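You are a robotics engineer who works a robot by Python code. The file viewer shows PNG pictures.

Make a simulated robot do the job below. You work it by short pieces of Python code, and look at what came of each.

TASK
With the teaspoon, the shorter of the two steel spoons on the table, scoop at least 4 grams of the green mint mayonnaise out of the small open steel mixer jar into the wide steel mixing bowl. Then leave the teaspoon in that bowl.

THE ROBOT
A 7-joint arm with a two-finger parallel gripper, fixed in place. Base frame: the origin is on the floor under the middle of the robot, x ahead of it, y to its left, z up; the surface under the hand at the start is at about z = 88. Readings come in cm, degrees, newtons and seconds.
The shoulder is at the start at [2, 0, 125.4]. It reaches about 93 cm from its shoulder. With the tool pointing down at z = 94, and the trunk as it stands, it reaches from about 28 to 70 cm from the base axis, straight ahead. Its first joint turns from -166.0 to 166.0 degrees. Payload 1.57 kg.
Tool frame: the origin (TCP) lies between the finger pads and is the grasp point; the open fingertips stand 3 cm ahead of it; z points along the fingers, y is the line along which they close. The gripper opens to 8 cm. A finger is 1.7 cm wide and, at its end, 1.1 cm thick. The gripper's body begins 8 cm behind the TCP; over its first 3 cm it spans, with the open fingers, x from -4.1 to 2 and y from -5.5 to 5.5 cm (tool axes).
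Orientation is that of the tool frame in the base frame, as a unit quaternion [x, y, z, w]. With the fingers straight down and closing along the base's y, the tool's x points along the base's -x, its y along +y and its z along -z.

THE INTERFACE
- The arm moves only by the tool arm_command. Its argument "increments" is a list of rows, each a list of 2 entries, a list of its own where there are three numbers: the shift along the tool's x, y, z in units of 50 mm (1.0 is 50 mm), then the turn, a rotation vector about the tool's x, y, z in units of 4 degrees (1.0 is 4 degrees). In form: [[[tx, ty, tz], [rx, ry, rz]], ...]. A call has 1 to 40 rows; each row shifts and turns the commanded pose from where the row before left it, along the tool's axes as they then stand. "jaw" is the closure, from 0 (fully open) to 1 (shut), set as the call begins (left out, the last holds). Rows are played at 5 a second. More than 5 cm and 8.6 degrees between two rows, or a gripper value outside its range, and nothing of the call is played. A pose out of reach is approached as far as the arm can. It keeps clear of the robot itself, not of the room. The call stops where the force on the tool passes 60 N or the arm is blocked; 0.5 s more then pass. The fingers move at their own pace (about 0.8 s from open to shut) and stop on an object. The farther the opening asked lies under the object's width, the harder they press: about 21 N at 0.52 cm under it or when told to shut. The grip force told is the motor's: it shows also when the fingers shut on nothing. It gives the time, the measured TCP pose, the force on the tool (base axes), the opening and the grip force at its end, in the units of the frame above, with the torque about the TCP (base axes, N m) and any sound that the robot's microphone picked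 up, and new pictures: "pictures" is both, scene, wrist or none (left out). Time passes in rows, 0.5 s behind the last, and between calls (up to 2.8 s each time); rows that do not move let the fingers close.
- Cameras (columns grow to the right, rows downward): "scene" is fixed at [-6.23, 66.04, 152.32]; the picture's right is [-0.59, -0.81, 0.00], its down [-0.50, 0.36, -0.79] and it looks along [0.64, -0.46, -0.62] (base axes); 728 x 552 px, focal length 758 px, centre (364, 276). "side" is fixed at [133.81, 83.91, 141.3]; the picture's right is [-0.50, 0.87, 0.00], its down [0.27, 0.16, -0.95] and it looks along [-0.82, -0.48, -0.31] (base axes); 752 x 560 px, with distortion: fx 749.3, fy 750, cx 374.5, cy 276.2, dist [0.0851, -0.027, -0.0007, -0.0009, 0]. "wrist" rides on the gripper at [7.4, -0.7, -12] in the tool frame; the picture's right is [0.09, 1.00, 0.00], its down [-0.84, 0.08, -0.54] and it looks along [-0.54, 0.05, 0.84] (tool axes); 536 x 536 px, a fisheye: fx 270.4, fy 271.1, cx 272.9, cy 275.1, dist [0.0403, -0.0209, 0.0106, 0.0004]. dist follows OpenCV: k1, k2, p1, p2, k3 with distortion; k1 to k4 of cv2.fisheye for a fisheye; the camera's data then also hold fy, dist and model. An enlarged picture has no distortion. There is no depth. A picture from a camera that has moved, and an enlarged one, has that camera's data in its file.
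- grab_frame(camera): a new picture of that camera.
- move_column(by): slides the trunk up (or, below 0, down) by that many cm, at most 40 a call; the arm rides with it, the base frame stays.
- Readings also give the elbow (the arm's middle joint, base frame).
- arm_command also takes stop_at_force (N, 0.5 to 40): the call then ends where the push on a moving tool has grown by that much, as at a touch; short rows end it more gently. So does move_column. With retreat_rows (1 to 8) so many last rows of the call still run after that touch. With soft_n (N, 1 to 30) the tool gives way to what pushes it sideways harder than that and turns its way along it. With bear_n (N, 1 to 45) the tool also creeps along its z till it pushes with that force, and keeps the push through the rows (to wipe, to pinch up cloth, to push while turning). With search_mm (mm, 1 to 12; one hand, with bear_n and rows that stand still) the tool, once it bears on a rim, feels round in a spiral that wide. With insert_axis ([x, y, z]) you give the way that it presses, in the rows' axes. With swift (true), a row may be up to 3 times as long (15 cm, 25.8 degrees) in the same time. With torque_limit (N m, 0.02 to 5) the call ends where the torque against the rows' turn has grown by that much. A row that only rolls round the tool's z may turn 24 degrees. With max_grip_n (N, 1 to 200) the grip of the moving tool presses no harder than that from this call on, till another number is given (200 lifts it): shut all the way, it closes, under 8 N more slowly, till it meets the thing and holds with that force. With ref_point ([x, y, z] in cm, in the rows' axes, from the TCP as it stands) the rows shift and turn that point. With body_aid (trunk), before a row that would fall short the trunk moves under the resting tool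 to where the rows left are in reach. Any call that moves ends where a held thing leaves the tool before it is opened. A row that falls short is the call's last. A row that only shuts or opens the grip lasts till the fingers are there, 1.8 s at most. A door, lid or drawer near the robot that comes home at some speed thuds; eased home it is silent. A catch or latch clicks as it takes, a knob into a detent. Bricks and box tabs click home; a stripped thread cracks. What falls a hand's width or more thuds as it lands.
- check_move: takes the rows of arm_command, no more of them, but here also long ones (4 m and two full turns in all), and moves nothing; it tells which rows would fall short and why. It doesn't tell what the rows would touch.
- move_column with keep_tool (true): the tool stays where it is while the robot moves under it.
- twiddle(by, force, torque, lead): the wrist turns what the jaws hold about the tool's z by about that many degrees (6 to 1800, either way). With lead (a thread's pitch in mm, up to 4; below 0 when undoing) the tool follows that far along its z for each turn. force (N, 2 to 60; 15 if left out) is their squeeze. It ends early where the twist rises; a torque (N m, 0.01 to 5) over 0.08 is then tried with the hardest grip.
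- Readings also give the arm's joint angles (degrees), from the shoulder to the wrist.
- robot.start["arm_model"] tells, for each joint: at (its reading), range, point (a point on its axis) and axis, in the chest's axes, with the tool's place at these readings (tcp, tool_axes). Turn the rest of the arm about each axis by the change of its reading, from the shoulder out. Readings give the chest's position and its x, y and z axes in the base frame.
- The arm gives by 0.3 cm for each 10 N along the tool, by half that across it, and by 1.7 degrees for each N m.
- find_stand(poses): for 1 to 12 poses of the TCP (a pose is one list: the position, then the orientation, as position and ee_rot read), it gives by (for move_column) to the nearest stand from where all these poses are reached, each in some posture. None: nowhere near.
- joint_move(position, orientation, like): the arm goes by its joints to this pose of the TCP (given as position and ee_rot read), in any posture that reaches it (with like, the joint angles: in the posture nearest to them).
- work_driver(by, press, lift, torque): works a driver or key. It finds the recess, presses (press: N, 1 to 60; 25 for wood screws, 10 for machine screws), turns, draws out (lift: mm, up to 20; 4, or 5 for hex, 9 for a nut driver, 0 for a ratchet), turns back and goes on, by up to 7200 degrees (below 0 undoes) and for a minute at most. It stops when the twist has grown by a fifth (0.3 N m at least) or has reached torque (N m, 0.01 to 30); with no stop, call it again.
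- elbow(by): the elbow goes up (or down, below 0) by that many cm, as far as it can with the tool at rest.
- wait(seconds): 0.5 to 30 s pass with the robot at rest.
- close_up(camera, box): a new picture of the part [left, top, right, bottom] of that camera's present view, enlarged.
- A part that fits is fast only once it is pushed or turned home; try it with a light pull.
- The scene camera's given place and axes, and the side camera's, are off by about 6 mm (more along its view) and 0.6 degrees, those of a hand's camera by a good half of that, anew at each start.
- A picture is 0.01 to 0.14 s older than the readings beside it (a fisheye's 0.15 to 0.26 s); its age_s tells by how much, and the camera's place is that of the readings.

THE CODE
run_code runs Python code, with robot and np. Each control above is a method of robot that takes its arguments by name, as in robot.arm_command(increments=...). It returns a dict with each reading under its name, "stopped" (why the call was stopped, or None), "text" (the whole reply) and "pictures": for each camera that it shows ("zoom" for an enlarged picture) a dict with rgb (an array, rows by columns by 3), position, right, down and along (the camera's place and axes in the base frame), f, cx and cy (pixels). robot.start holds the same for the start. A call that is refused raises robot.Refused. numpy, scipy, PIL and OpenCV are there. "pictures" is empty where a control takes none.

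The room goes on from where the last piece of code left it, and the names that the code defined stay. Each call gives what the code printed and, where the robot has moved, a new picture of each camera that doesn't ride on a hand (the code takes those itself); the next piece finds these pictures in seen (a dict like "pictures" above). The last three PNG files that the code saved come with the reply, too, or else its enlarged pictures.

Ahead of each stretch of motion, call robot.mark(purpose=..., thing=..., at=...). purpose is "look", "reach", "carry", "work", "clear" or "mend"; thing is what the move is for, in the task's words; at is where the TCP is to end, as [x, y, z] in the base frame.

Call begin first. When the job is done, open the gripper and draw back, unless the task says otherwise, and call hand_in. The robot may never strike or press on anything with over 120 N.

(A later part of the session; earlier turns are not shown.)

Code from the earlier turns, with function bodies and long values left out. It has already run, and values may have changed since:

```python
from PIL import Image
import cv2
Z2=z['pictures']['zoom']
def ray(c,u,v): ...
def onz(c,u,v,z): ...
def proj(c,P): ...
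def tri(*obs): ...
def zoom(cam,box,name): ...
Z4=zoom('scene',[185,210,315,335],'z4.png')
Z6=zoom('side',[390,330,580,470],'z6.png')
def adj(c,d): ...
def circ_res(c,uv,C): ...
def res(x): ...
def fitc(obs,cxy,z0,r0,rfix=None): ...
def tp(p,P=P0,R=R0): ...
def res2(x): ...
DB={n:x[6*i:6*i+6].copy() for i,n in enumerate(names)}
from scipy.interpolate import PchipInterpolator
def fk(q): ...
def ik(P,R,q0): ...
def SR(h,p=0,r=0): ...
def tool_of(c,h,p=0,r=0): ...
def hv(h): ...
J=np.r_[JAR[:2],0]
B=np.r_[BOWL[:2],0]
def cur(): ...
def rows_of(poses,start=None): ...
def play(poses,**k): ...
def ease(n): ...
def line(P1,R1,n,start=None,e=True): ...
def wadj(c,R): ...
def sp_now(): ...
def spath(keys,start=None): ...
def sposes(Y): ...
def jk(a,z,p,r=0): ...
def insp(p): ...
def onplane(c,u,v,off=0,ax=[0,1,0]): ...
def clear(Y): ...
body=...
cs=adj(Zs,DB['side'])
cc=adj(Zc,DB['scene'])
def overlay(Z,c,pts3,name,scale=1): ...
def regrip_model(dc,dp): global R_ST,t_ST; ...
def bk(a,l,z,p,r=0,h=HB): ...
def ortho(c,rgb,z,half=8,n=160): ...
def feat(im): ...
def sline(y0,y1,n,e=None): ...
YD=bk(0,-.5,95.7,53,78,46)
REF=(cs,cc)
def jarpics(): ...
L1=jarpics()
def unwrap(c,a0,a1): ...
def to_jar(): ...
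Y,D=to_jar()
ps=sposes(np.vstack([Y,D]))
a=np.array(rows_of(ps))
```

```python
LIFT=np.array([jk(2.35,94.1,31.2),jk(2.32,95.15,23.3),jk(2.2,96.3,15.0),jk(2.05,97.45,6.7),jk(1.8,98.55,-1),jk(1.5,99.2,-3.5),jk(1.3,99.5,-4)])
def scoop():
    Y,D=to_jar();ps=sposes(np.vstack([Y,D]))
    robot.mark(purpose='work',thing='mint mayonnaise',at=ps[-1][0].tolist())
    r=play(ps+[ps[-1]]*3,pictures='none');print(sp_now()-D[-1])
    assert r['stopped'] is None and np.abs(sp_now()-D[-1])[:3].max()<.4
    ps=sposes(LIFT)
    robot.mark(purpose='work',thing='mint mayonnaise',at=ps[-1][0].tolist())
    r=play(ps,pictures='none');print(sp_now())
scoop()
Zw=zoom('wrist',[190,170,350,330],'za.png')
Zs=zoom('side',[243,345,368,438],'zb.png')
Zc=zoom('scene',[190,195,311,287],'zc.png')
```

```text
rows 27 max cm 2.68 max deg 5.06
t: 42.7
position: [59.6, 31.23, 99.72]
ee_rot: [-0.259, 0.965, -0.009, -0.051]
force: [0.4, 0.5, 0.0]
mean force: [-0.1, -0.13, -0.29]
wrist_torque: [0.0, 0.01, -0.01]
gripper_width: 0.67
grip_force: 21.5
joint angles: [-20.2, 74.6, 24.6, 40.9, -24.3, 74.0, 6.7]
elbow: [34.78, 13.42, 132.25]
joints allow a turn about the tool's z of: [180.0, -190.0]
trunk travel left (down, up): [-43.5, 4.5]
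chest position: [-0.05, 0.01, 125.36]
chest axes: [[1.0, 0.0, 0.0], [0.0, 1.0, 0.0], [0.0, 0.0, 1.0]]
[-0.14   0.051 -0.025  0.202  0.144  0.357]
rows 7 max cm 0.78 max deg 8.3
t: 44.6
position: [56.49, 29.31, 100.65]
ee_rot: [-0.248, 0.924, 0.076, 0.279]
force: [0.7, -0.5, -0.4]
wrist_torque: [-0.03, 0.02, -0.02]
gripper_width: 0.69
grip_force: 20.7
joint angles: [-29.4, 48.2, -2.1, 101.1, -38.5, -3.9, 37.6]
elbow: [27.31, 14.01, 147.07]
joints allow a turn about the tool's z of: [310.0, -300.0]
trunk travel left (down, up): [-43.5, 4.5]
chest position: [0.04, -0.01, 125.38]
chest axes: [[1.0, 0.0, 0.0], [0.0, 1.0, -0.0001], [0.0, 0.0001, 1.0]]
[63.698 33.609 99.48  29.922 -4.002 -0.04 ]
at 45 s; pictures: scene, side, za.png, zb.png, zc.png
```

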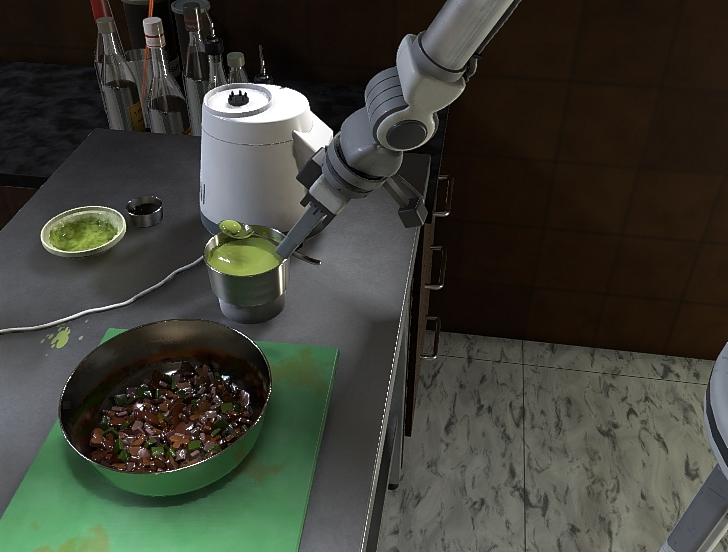

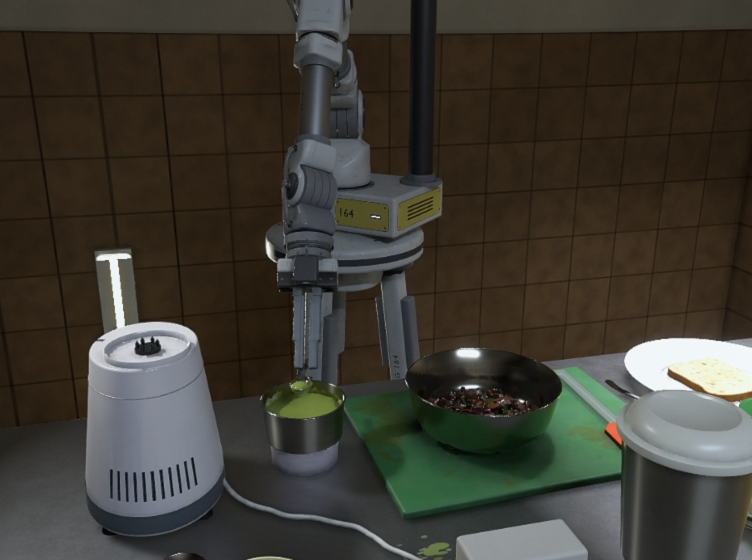

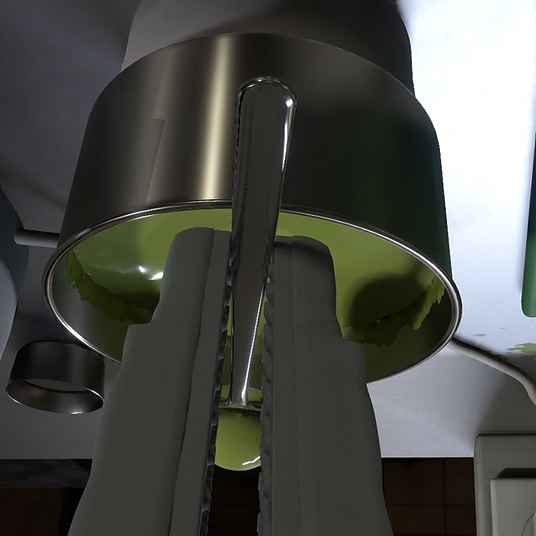

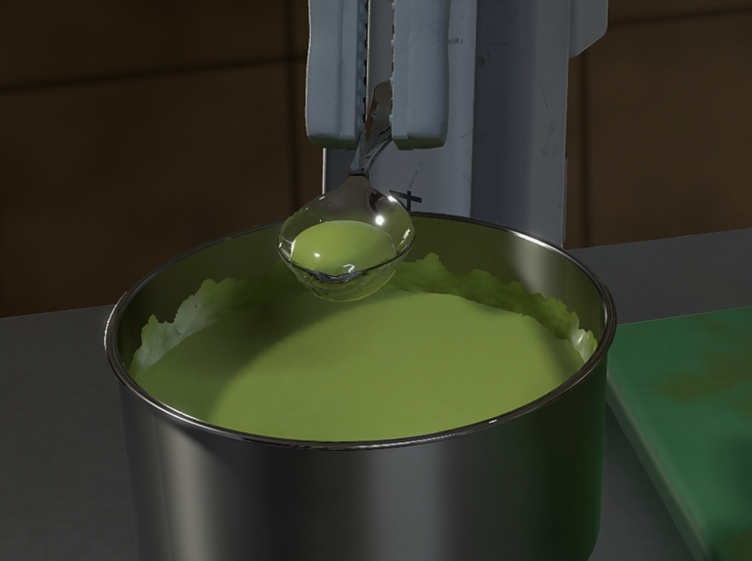

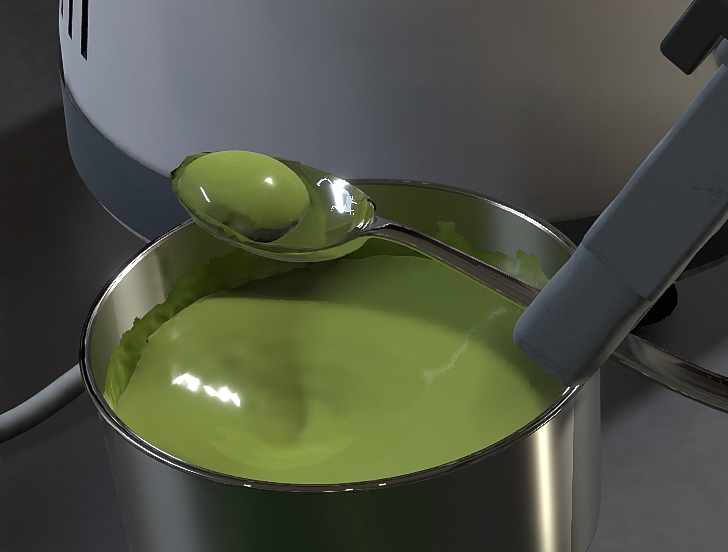

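```python
LOADS=[]
def deliver(hold=8):
    y0=sp_now();y1=bk(0,0,100.0,-2)
    n=12;Y=np.array([y0+(y1-y0)*t for t in ease(n)]);Y[:,2]+=1.3*np.sin(np.pi*np.arange(1,n+1)/n)
    ps=sposes(Y)
    robot.mark(purpose='carry',thing='mint mayonnaise',at=ps[-1][0].tolist())
    r=play(ps,pictures='none');assert r['stopped'] is None
    a=zoom('side',[455,338,511,380],'za.png');b=zoom('scene',[125,340,201,397],'zb.png');LOADS.append((sp_now(),a,b))
    ps=sposes(sline(sp_now(),YD,13))
    robot.mark(purpose='work',thing='mint mayonnaise',at=ps[-1][0].tolist())
    r=play(ps+[ps[-1]]*hold,pictures='none');print(sp_now())
deliver()
Zs=zoom('side',[420,345,545,438],'zc.png')
```

```text
rows 12 max cm 2.9 max deg 0.79
t: 47.9
position: [40.0, 46.0, 101.48]
ee_rot: [-0.297, 0.915, 0.084, 0.261]
force: [0.7, 1.7, -0.8]
wrist_torque: [-0.04, 0.0, 0.0]
gripper_width: 0.69
grip_force: 21.1
joint angles: [-66.0, 46.9, -15.7, 103.9, -23.2, 0.5, 45.5]
elbow: [14.41, 25.48, 147.41]
joints allow a turn about the tool's z of: [310.0, -350.0]
trunk travel left (down, up): [-43.5, 4.5]
chest position: [0.05, -0.02, 125.38]
chest axes: [[1.0, 0.0, -0.0001], [0.0, 1.0, 0.0], [0.0001, 0.0, 1.0]]
rows 21 max cm 0.69 max deg 7.87
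t: 52.4
position: [45.07, 45.8, 102.36]
ee_rot: [0.084, 0.862, 0.375, -0.332]
force: [0.6, -0.2, -1.3]
mean force: [-0.05, -0.06, -0.25]
wrist_torque: [-0.02, 0.0, 0.01]
gripper_width: 0.69
grip_force: 21.4
joint angles: [-5.4, 81.4, 50.8, 62.8, 9.4, 58.6, 29.3]
elbow: [37.45, 6.23, 128.59]
joints allow a turn about the tool's z of: [160.0, -230.0]
trunk travel left (down, up): [-43.5, 4.5]
chest position: [0.03, -0.0, 125.54]
chest axes: [[1.0, 0.0, 0.0], [0.0, 1.0, 0.0], [0.0, 0.0, 1.0]]
[47.104 50.479 95.593 46.528 53.124 78.325]
at 52 s; pictures: scene, side, za.png, zb.png, zc.png
```

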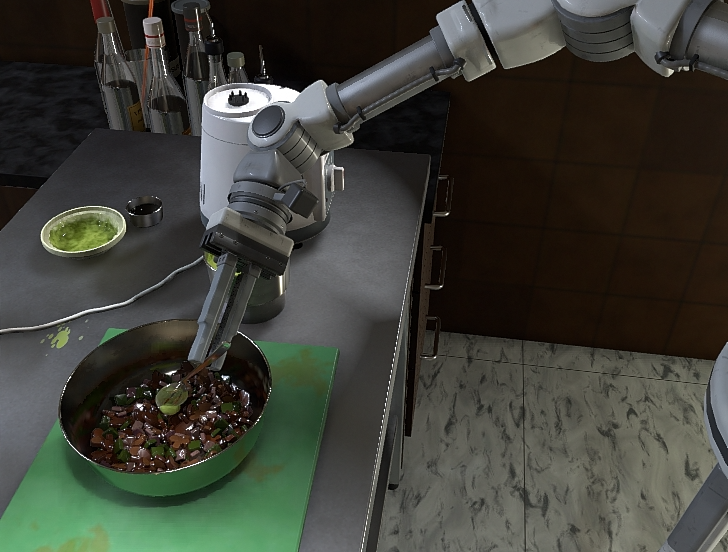

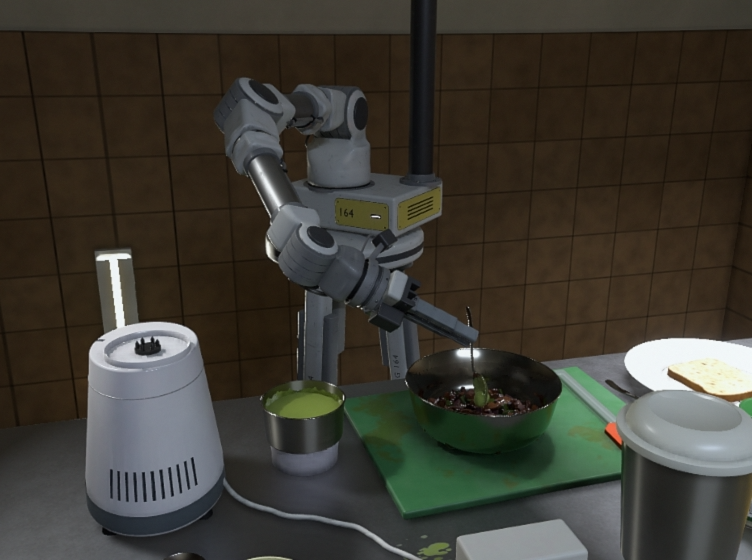

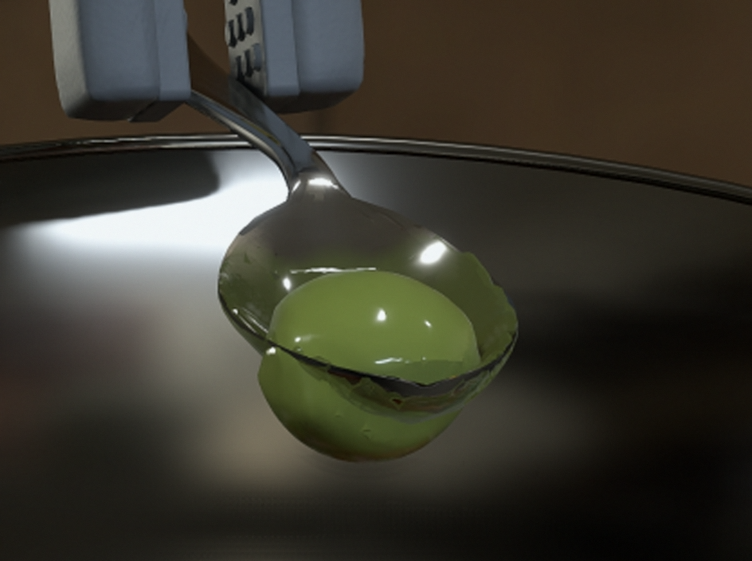

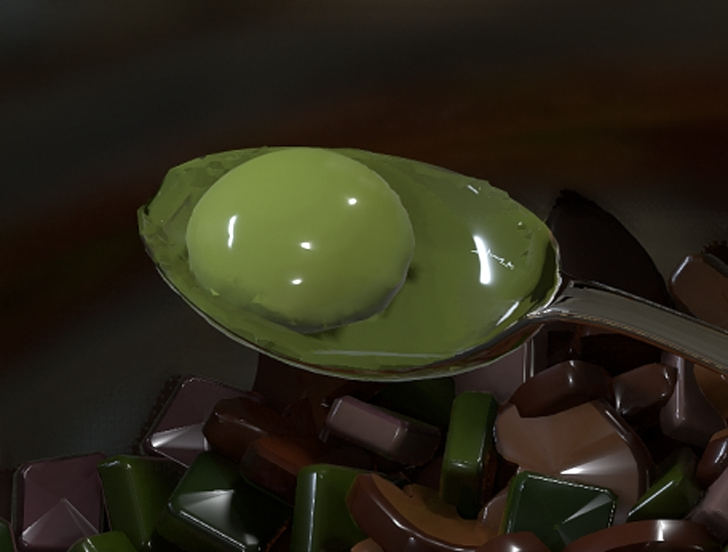

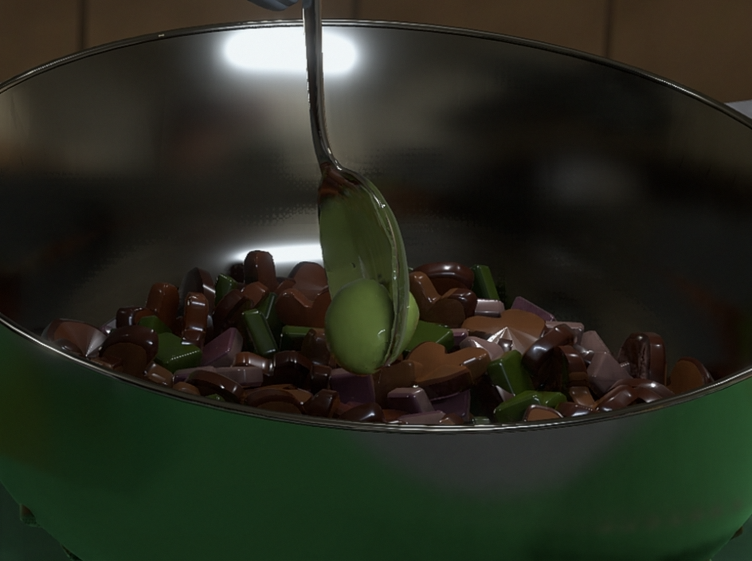

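```python
Zs=zoom('side',[420,345,545,438],'zb.png')
Zc=zoom('scene',[110,360,231,452],'zc.png')
```

```text
at 56 s; pictures: zb.png, zc.png
```

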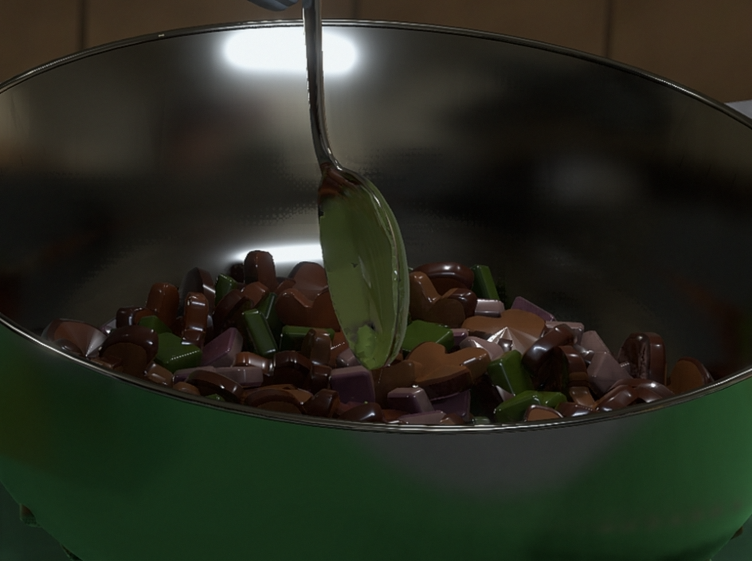

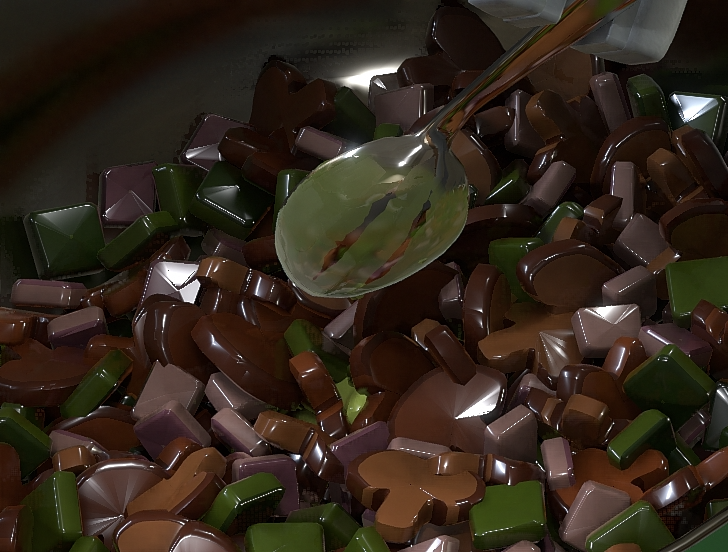

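```python
Y,D=to_jar();ps=sposes(np.vstack([Y,D]))
robot.mark(purpose='work',thing='mint mayonnaise',at=ps[-1][0].tolist())
r=play(ps+[ps[-1]]*8,pictures='none');print(sp_now()-D[-1])
assert r['stopped'] is None and np.abs(sp_now()-D[-1])[:3].max()<.4
Zd=zoom('scene',[190,195,311,287],'za.png')
ps=sposes(LIFT)
robot.mark(purpose='work',thing='mint mayonnaise',at=ps[-1][0].tolist())
r=play(ps,pictures='none');print(sp_now())
Zs=zoom('side',[243,345,368,438],'zb.png')
Zc=zoom('scene',[190,195,311,287],'zc.png')
```

```text
rows 32 max cm 2.66 max deg 5.09
t: 62.0
position: [59.66, 31.41, 99.66]
ee_rot: [-0.259, 0.965, -0.01, -0.047]
force: [-0.3, 0.0, -0.1]
mean force: [-0.05, -0.15, -0.31]
wrist_torque: [0.01, 0.01, 0.0]
gripper_width: 0.69
grip_force: 21.5
joint angles: [-18.7, 74.9, 29.1, 42.0, -29.1, 73.6, 8.7]
elbow: [35.07, 13.16, 131.82]
joints allow a turn about the tool's z of: [180.0, -190.0]
trunk travel left (down, up): [-43.5, 4.5]
chest position: [0.03, -0.0, 125.55]
chest axes: [[1.0, 0.0, 0.0], [0.0, 1.0, 0.0], [0.0, 0.0, 1.0]]
[-0.029  0.233 -0.044  0.049 -0.268  0.075]
rows 7 max cm 0.78 max deg 8.3
t: 63.9
position: [56.45, 29.39, 100.87]
ee_rot: [-0.248, 0.926, 0.076, 0.275]
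force: [0.4, 0.3, 0.4]
wrist_torque: [-0.04, 0.02, -0.01]
gripper_width: 0.69
grip_force: 21.3
joint angles: [-28.1, 48.0, -0.7, 101.0, -41.7, -3.0, 40.0]
elbow: [27.67, 13.67, 146.86]
joints allow a turn about the tool's z of: [310.0, -300.0]
trunk travel left (down, up): [-43.5, 4.5]
chest position: [0.03, 0.01, 125.55]
chest axes: [[1.0, 0.0, -0.0001], [0.0, 1.0, -0.0001], [0.0001, 0.0001, 1.0]]
[63.65  33.684 99.629 29.891 -3.514  0.089]
at 64 s; pictures: scene, side, za.png, zb.png, zc.png
```

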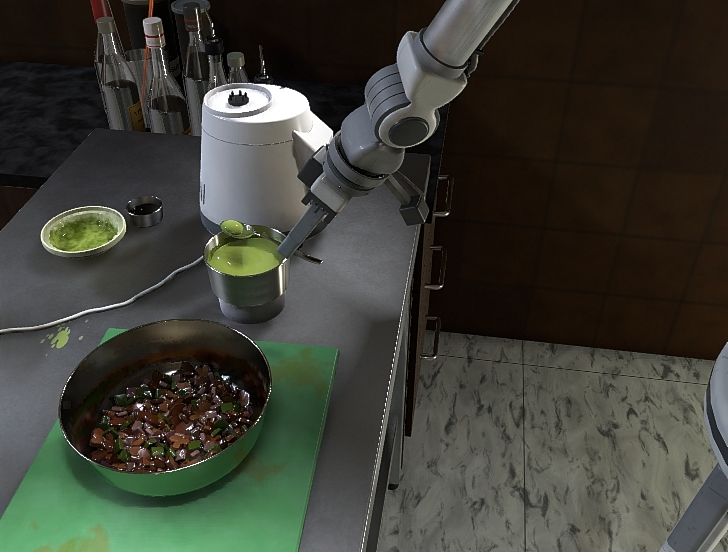

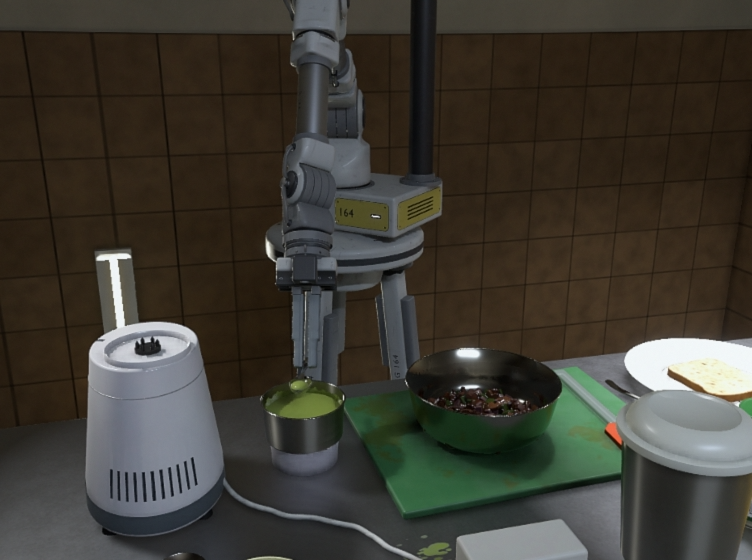

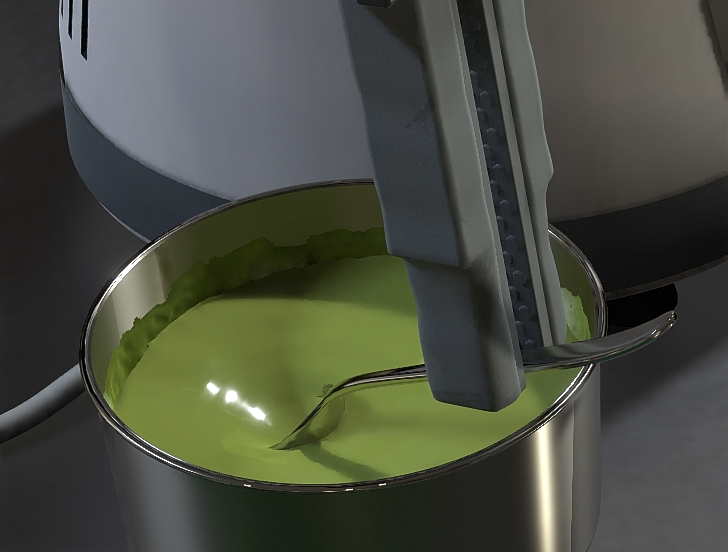

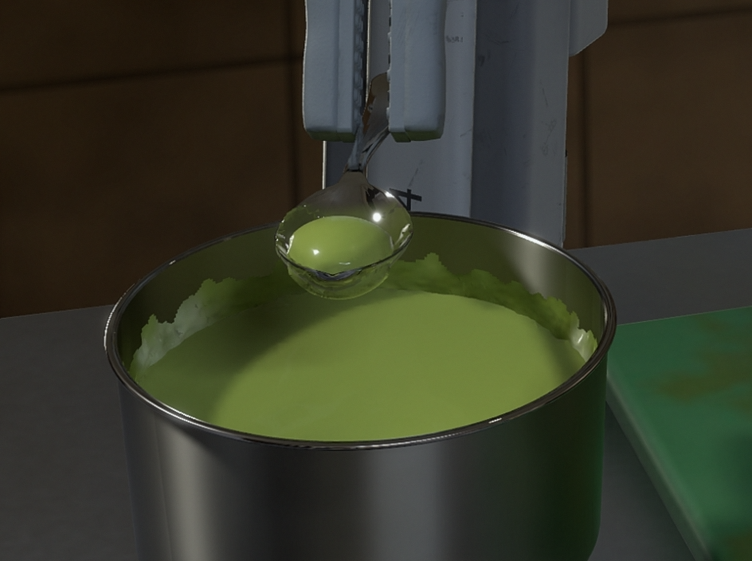

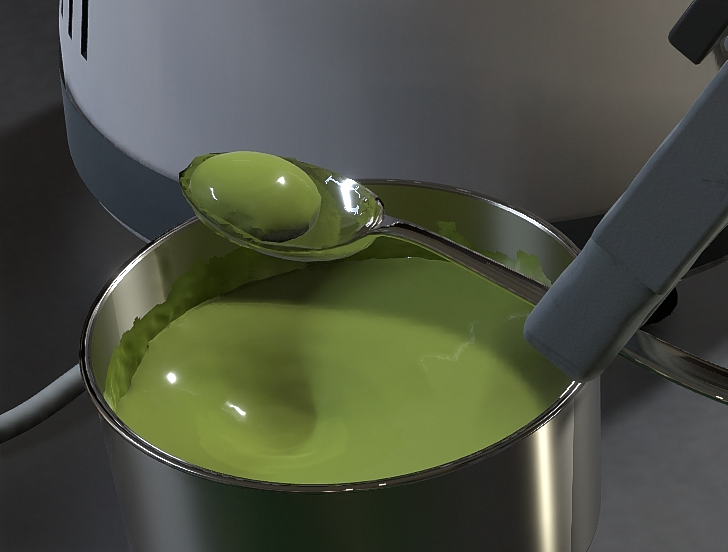

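```python
L3=(adj(Zs,DB['side']),adj(Zc,DB['scene']))
deliver(hold=6)
Zs=zoom('side',[420,345,545,438],'zc.png')
```

```text
rows 12 max cm 2.89 max deg 0.78
t: 67.1
position: [40.0, 45.85, 101.3]
ee_rot: [-0.296, 0.914, 0.086, 0.264]
force: [0.1, -0.6, -0.8]
wrist_torque: [-0.01, 0.03, 0.0]
gripper_width: 0.69
grip_force: 21.6
joint angles: [-66.5, 47.0, -16.4, 104.4, -25.3, -0.5, 47.8]
elbow: [14.07, 25.4, 147.56]
joints allow a turn about the tool's z of: [310.0, -350.0]
trunk travel left (down, up): [-43.5, 4.5]
chest position: [0.03, -0.0, 125.55]
chest axes: [[1.0, 0.0, 0.0], [0.0, 1.0, 0.0], [0.0, 0.0, 1.0]]
rows 19 max cm 0.69 max deg 7.88
t: 71.2
position: [44.92, 45.82, 102.55]
ee_rot: [0.086, 0.862, 0.373, -0.331]
force: [-0.4, -0.5, -1.0]
mean force: [-0.12, 0.3, -0.43]
wrist_torque: [0.0, -0.01, -0.03]
gripper_width: 0.69
grip_force: 21.1
joint angles: [-4.1, 82.4, 53.9, 63.4, 5.4, 58.0, 31.6]
elbow: [37.93, 5.36, 128.41]
joints allow a turn about the tool's z of: [160.0, -230.0]
trunk travel left (down, up): [-43.5, 4.5]
chest position: [0.03, 0.07, 125.53]
chest axes: [[1.0, 0.0, 0.0], [0.0, 1.0, 0.0], [0.0, 0.0, 1.0]]
[46.966 50.459 95.76  46.108 53.334 78.006]
at 71 s; pictures: scene, side, za.png, zb.png, zc.png
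```

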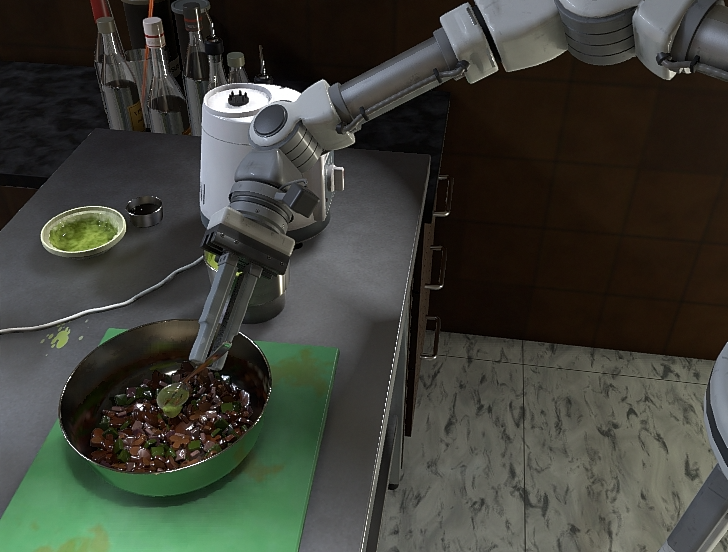

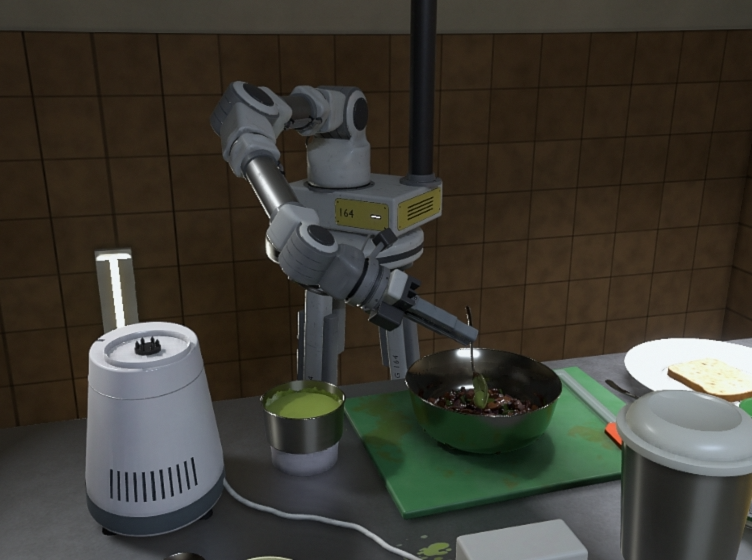

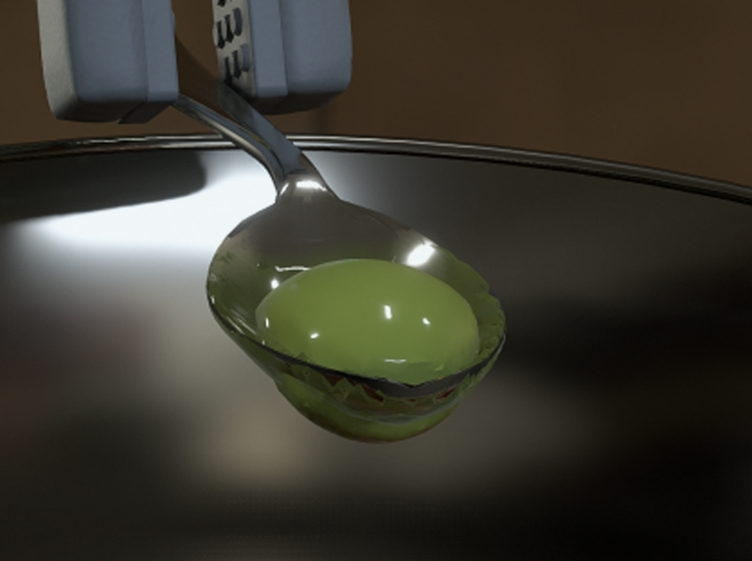

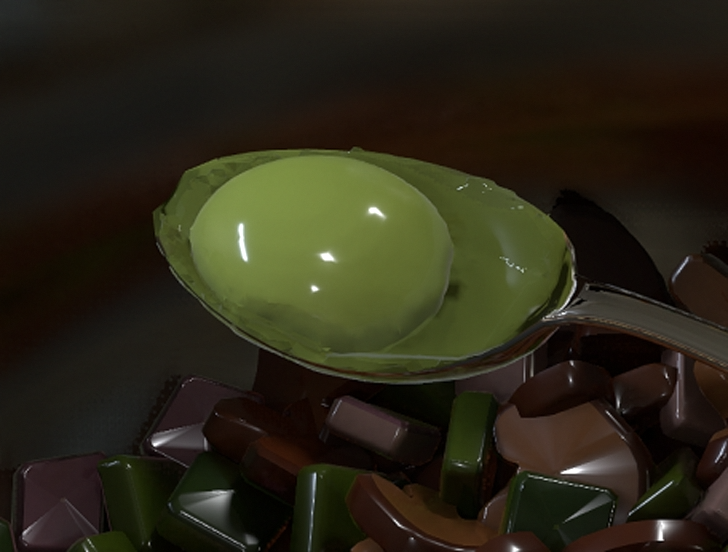

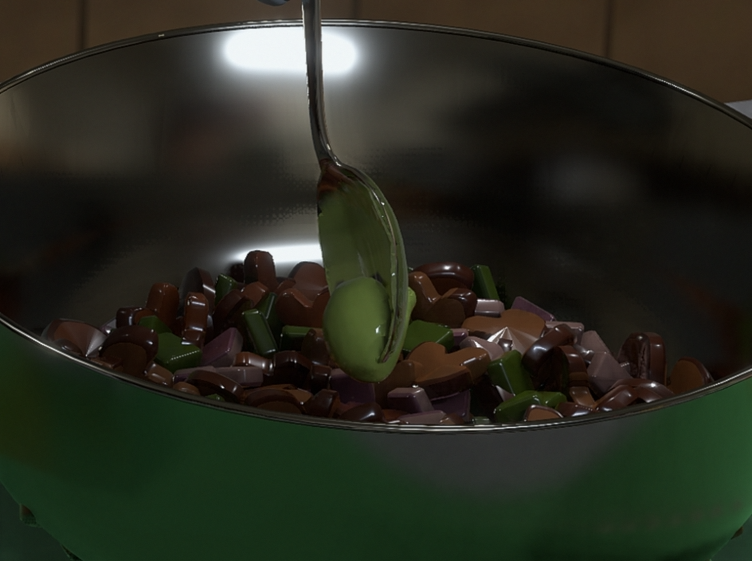

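```python
Zs=zoom('side',[420,345,545,438],'zb.png')
Zc=zoom('scene',[110,360,231,452],'zc.png')
for (y,a,b),(l,w,h) in zip(LOADS,[(228,218,192),(264,222,184)]):
    ks=((y[:3]-a['position'])@a['along'])/a['f'];kc=((y[:3]-b['position'])@b['along'])/b['f']
    Lc,Wc,Hc=l*kc,w*ks,h*ks;el=np.radians(24);Hh=np.sqrt(Hc**2-(Lc*np.sin(el))**2)/np.cos(el)
    print(round(Lc,2),round(Wc,2),round(Hh,2),'vol',[round(np.pi/6*(Lc-2*d)*(Wc-2*d)*(Hh-2*d),2) for d in(0,.15,.3)])
L4=jarpics()
Image.fromarray(np.clip(np.vstack([unwrap(c,140,280) for c in(REF[0],L1[0],L4[0])])*1.6,0,255).astype(np.uint8)).save('za.png')
```

```text
2.29 2.18 1.83 vol [np.float64(4.78), np.float64(3.0), np.float64(1.72)]
2.65 2.22 1.63 vol [np.float64(5.03), np.float64(3.14), np.float64(1.79)]
at 75 s; pictures: zb.png, zc.png, za.png
```

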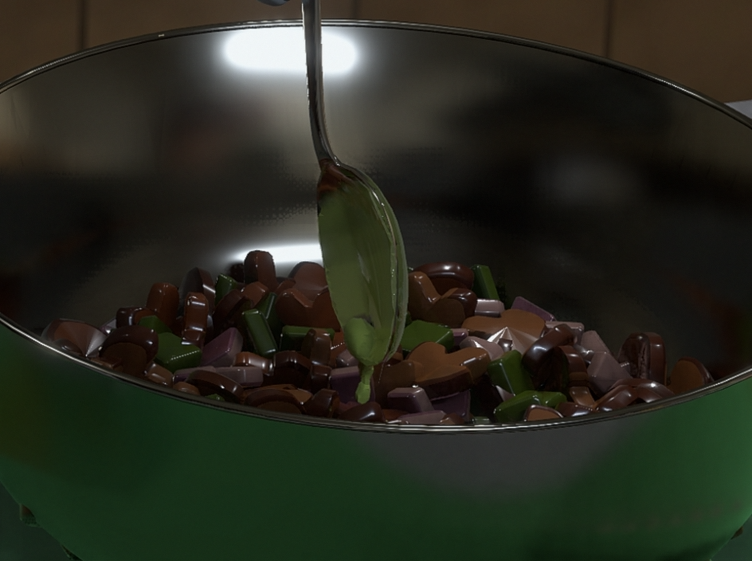

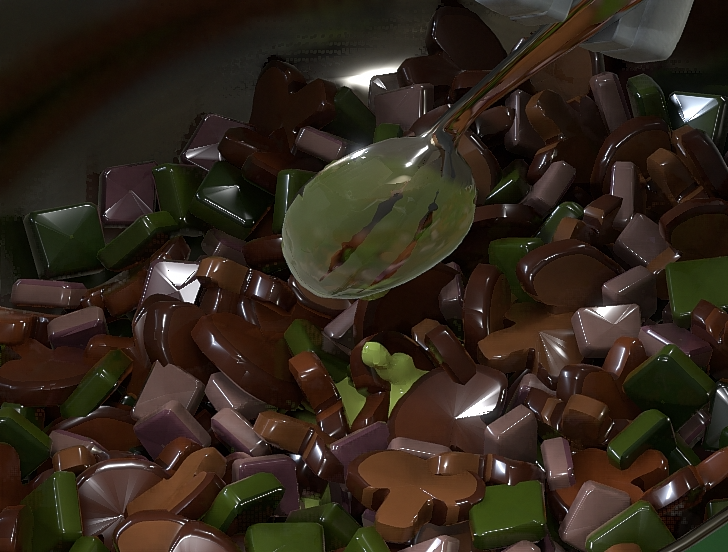

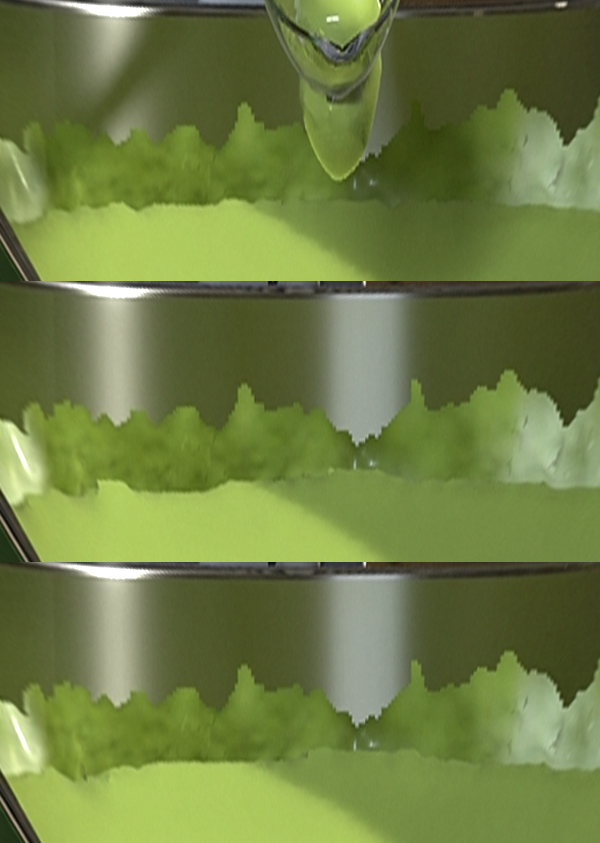

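```python
Image.fromarray(np.clip(np.vstack([unwrap(c,-105,40) for c in(adj(Z4,DB['scene']),REF[1],L3[1])])*1.9,0,255).astype(np.uint8)).save('za.png')
Zs=zoom('side',[420,345,545,438],'zb.png')
Zc=zoom('scene',[140,395,200,450],'zc.png')
```

```text
at 78 s; pictures: za.png, zb.png, zc.png
```

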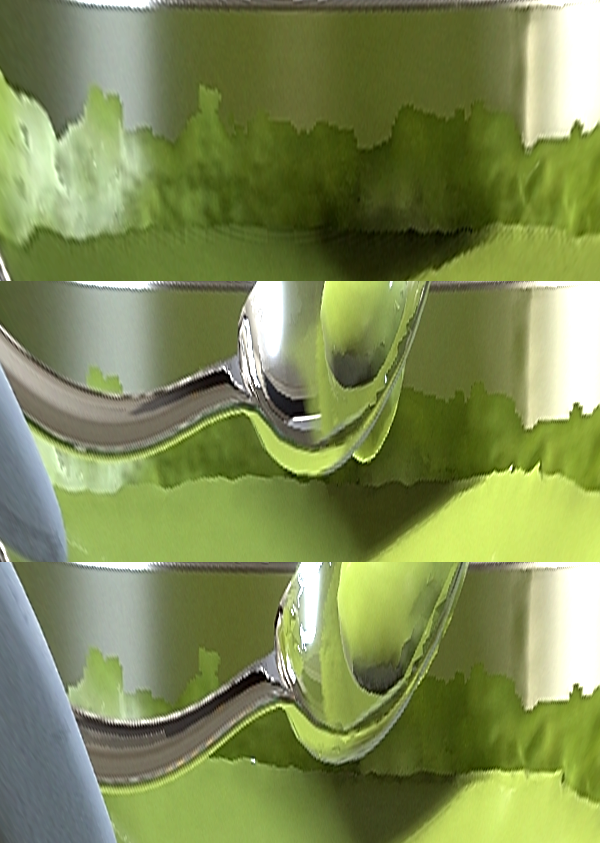

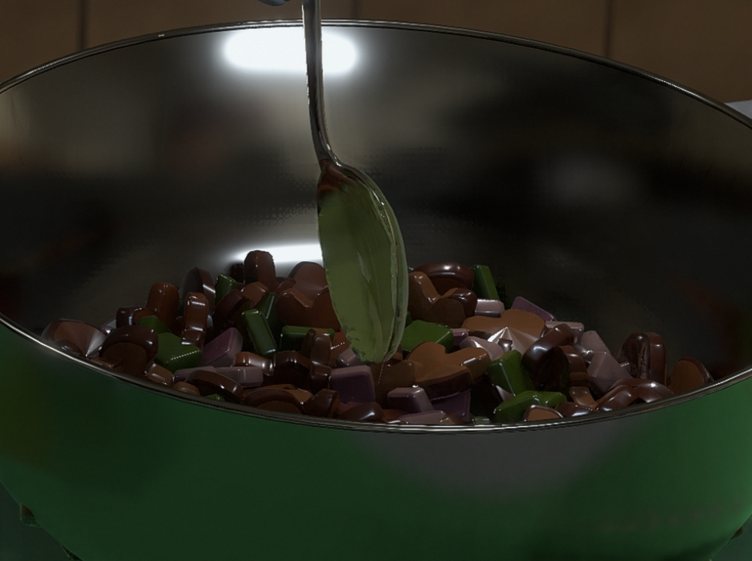

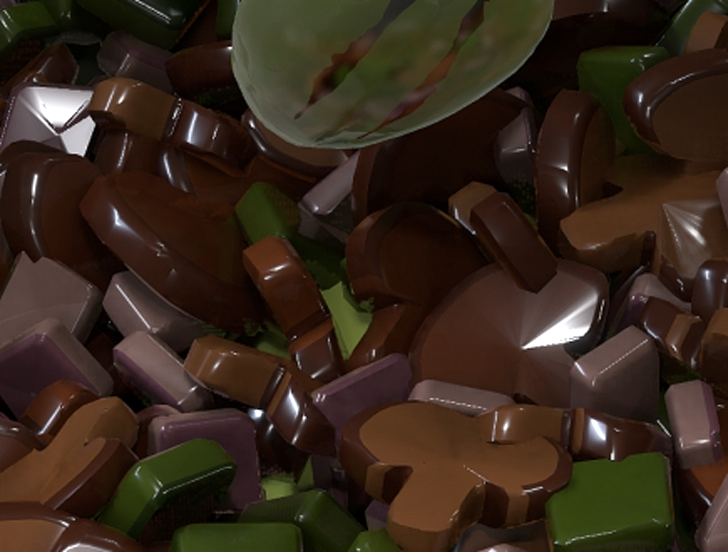

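```python
c6=adj(Z6,DB['side'])
sil=[(66,220),(78,270),(100,335),(133,397),(185,440),(260,472),(370,490),(470,484),(560,448),(610,405),(640,345),(665,280)]
for z in(90,91,92,93,94,95,96):print(z,round(min(np.linalg.norm(onz(c6,u,v,z)[:2]-B[:2]) for u,v in sil),2))
YP=bk(2.6,3.0,92.35,17)
Y=sline(sp_now(),YP+[0,0,1.3,0,0,0],12)
Y[:,2]=PchipInterpolator([0,4,9,12,14],[sp_now()[2],95.7,94.7,93.65,92.9])(np.arange(1,13))
Y=np.vstack([Y,[YP+[0,0,d,0,0,0] for d in(.9,.55,.3,.12,0)]]);ps=sposes(Y)
for y,p in zip(Y,ps):
    e=y[:3]+SR(*y[3:]).apply([-11.8,0,-.9]);print('end r',round(np.linalg.norm(e[:2]-B[:2]),2),'z',e[2].round(1),'low',(y[:3]+SR(*y[3:]).apply(body))[:,2].min().round(1),'finger',tp([.85,0,3],*p)[2].round(1),'cam',tp([7.4,0,-12],*p)[2].round(1))
print(robot.check_move(increments=rows_of(ps))['text']);print((np.linalg.norm(np.array(rows_of(ps))[:,1],axis=1)*4).max())
```

```text
90 6.9
91 8.23
92 8.92
93 9.25
94 9.53
95 9.85
96 9.97
end r 7.45 z 104.9 low 93.9 finger 101.4 cam 113.5
end r 7.65 z 104.6 low 93.9 finger 101.1 cam 113.7
end r 7.96 z 104.0 low 94.0 finger 100.7 cam 113.9
end r 8.3 z 103.4 low 94.1 finger 100.2 cam 114.0
end r 8.64 z 102.7 low 94.1 finger 99.7 cam 113.8
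end r 8.95 z 101.8 low 94.1 finger 99.0 cam 113.3
end r 9.21 z 100.9 low 94.0 finger 98.3 cam 112.7
end r 9.39 z 99.9 low 93.7 finger 97.5 cam 111.8
end r 9.5 z 98.9 low 93.5 finger 96.7 cam 110.9
end r 9.53 z 97.8 low 93.2 finger 95.9 cam 109.7
end r 9.48 z 96.9 low 92.9 finger 95.2 cam 108.6
end r 9.44 z 96.2 low 92.5 finger 94.6 cam 107.8
end r 9.44 z 95.8 low 92.1 finger 94.2 cam 107.4
end r 9.44 z 95.5 low 91.8 finger 93.9 cam 107.1
end r 9.44 z 95.2 low 91.5 finger 93.6 cam 106.8
end r 9.44 z 95.1 low 91.4 finger 93.5 cam 106.7
end r 9.44 z 94.9 low 91.2 finger 93.3 cam 106.5
every row is in reach
7.668369031790641
at 80 s; pictures: scene, side
```

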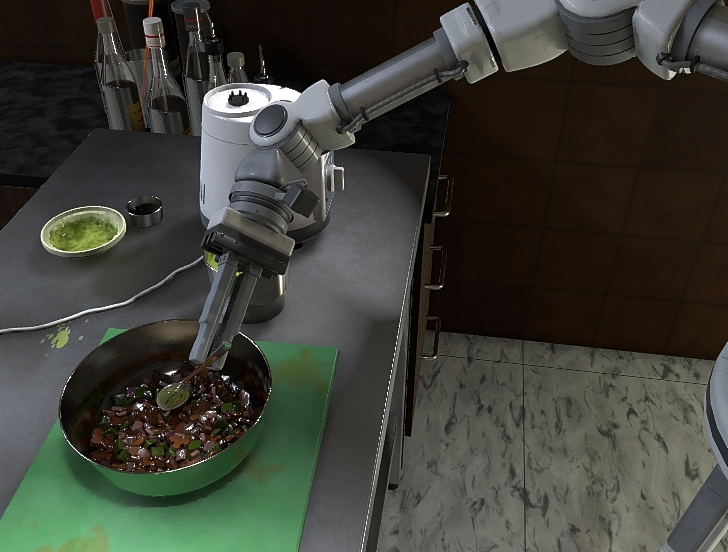

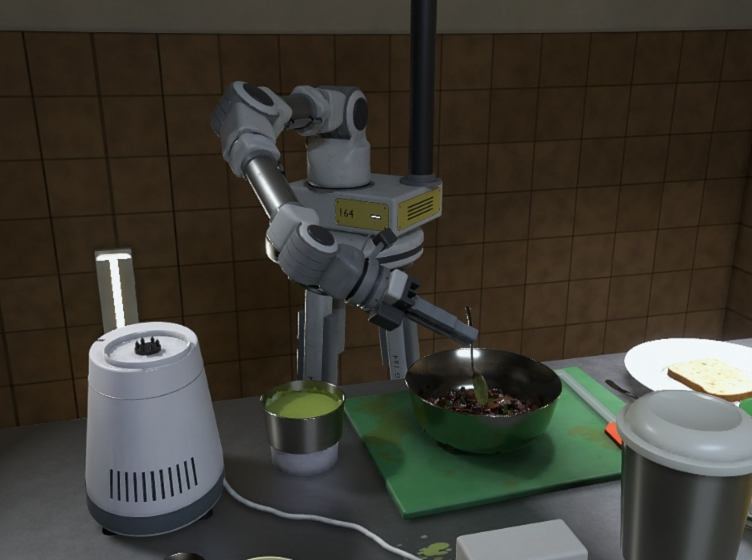

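```python
YP=bk(2.95,3.0,92.35,16)
Y=sline(sp_now(),YP+[0,0,1.3,0,0,0],12)
Y[:,2]=PchipInterpolator([0,4,9,12,14],[sp_now()[2],95.7,94.7,93.65,92.9])(np.arange(1,13))
Y=np.vstack([Y,[YP+[0,0,d,0,0,0] for d in(.9,.55,.3,.12,0)]]);ps=sposes(Y)
robot.mark(purpose='carry',thing='teaspoon',at=ps[-1][0].tolist())
r=play(ps,stop_at_force=2.5,pictures='none');print(sp_now())
Zw=zoom('wrist',[190,170,350,330],'za.png')
Zs=zoom('side',[420,345,545,438],'zb.png')
Zc=zoom('scene',[80,350,260,486],'zc.png')
```

```text
rows 17 max cm 0.83 max deg 7.71
t: 85.5
position: [41.27, 50.66, 96.32]
ee_rot: [-0.311, 0.943, 0.041, 0.114]
force: [-0.5, -1.0, -0.2]
wrist_torque: [0.01, -0.01, 0.04]
gripper_width: 0.69
grip_force: 20.5
joint angles: [-41.6, 62.2, 19.9, 75.9, -37.1, 34.9, 41.9]
elbow: [26.23, 23.11, 139.43]
joints allow a turn about the tool's z of: [190.0, -230.0]
trunk travel left (down, up): [-43.5, 4.5]
chest position: [-0.05, 0.09, 125.51]
chest axes: [[1.0, 0.0, 0.0], [0.0, 1.0, 0.0001], [0.0, -0.0001, 1.0]]
[47.222 55.234 92.386 36.494 15.726  0.169]
at 86 s; pictures: scene, side, za.png, zb.png, zc.png
```

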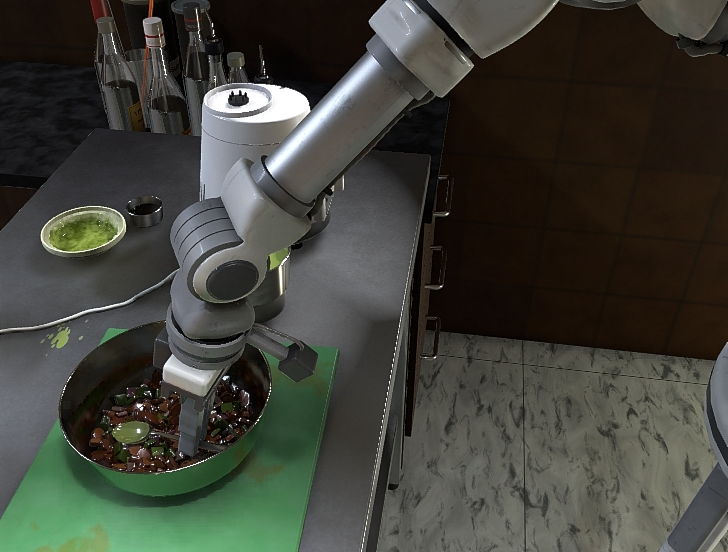

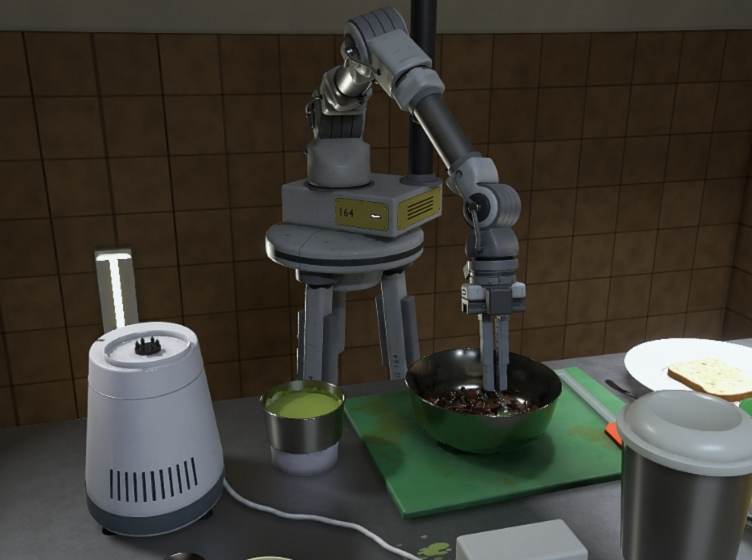

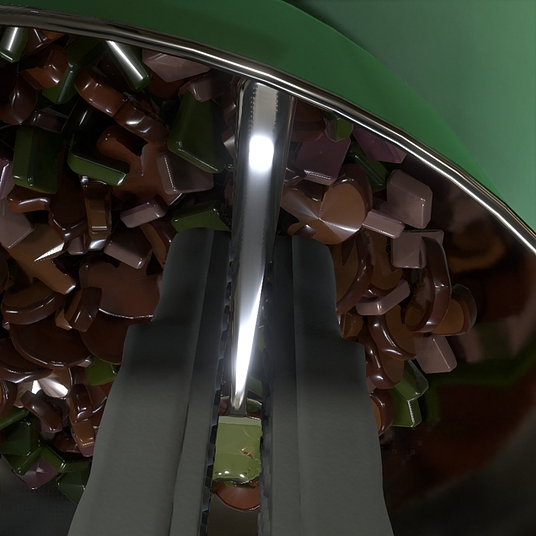

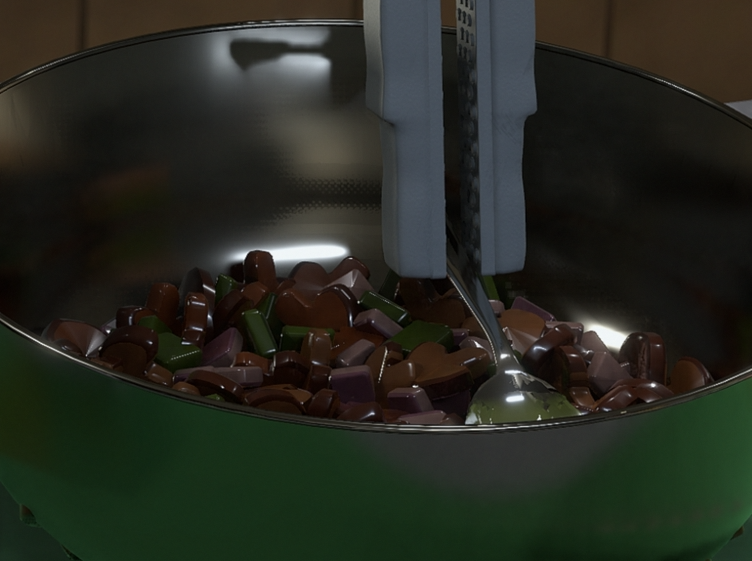

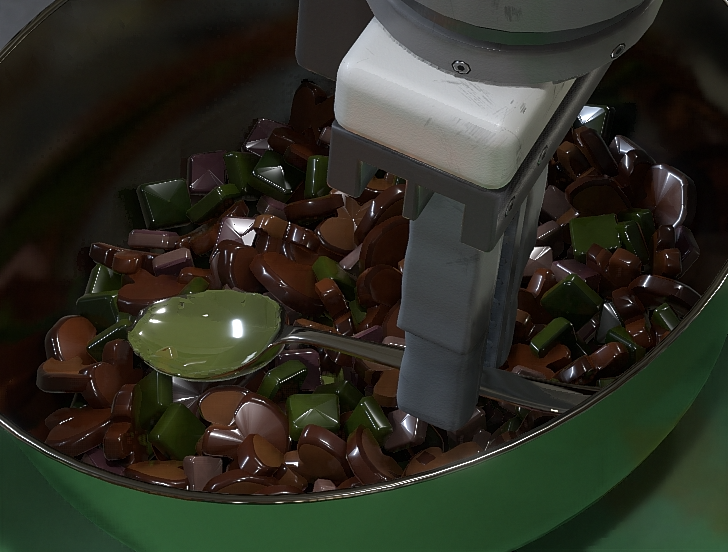

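```python
y0=sp_now();y1=bk(3.35,3.0,91.65,14)
ps=sposes([y0+(y1-y0)*t for t in(.25,.5,.72,.9,1)])
robot.mark(purpose='carry',thing='teaspoon',at=ps[-1][0].tolist())
r=play(ps,stop_at_force=2.0,pictures='none');print(sp_now())
P,R=cur();Pend=P+np.array([-2,-9,20.])
robot.mark(purpose='clear',thing='teaspoon',at=Pend.tolist())
e=ease(10)
up=[(P+np.array([-2*t*t,-9*t*t,20*t]),R) for t in e]
print(robot.check_move(increments=rows_of(up))['text'])
r=play([(P,R)]*3+up,jaw=0.55,pictures='none')
Zw=zoom('wrist',[200,130,480,410],'za.png')
Zs=zoom('side',[390,330,580,470],'zb.png')
Zc=zoom('scene',[40,300,300,510],'zc.png')
```

```text
rows 5 max cm 0.25 max deg 0.45
t: 87.3
position: [41.63, 50.76, 95.25]
ee_rot: [-0.306, 0.943, 0.044, 0.127]
force: [0.3, -0.2, 0.3]
wrist_torque: [0.01, -0.04, 0.01]
gripper_width: 0.63
grip_force: 21.1
joint angles: [-42.8, 62.7, 18.0, 76.4, -38.1, 32.1, 44.1]
elbow: [25.76, 23.55, 139.01]
joints allow a turn about the tool's z of: [190.0, -230.0]
trunk travel left (down, up): [-43.5, 4.5]
chest position: [-0.06, 0.09, 125.51]
chest axes: [[1.0, 0.0, 0.0001], [0.0, 1.0, 0.0001], [-0.0001, -0.0001, 1.0]]
[47.712 55.332 91.518 35.915 14.195  0.102]
every row is in reach
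rows 13 max cm 3.35 max deg 0.0
t: 90.7
position: [39.6, 41.79, 115.41]
ee_rot: [-0.306, 0.943, 0.043, 0.127]
force: [0.6, 0.2, -0.3]
wrist_torque: [0.01, 0.0, 0.0]
gripper_width: 3.57
grip_force: 0.0
joint angles: [-28.6, 33.1, 28.4, 96.5, -29.0, 41.7, 34.9]
elbow: [20.51, 11.85, 153.87]
joints allow a turn about the tool's z of: [200.0, -230.0]
trunk travel left (down, up): [-43.5, 4.5]
chest position: [0.0, -0.03, 125.44]
chest axes: [[1.0, 0.0, -0.0001], [0.0, 1.0, 0.0], [0.0001, 0.0, 1.0]]
at 91 s; pictures: scene, side, za.png, zb.png, zc.png
```

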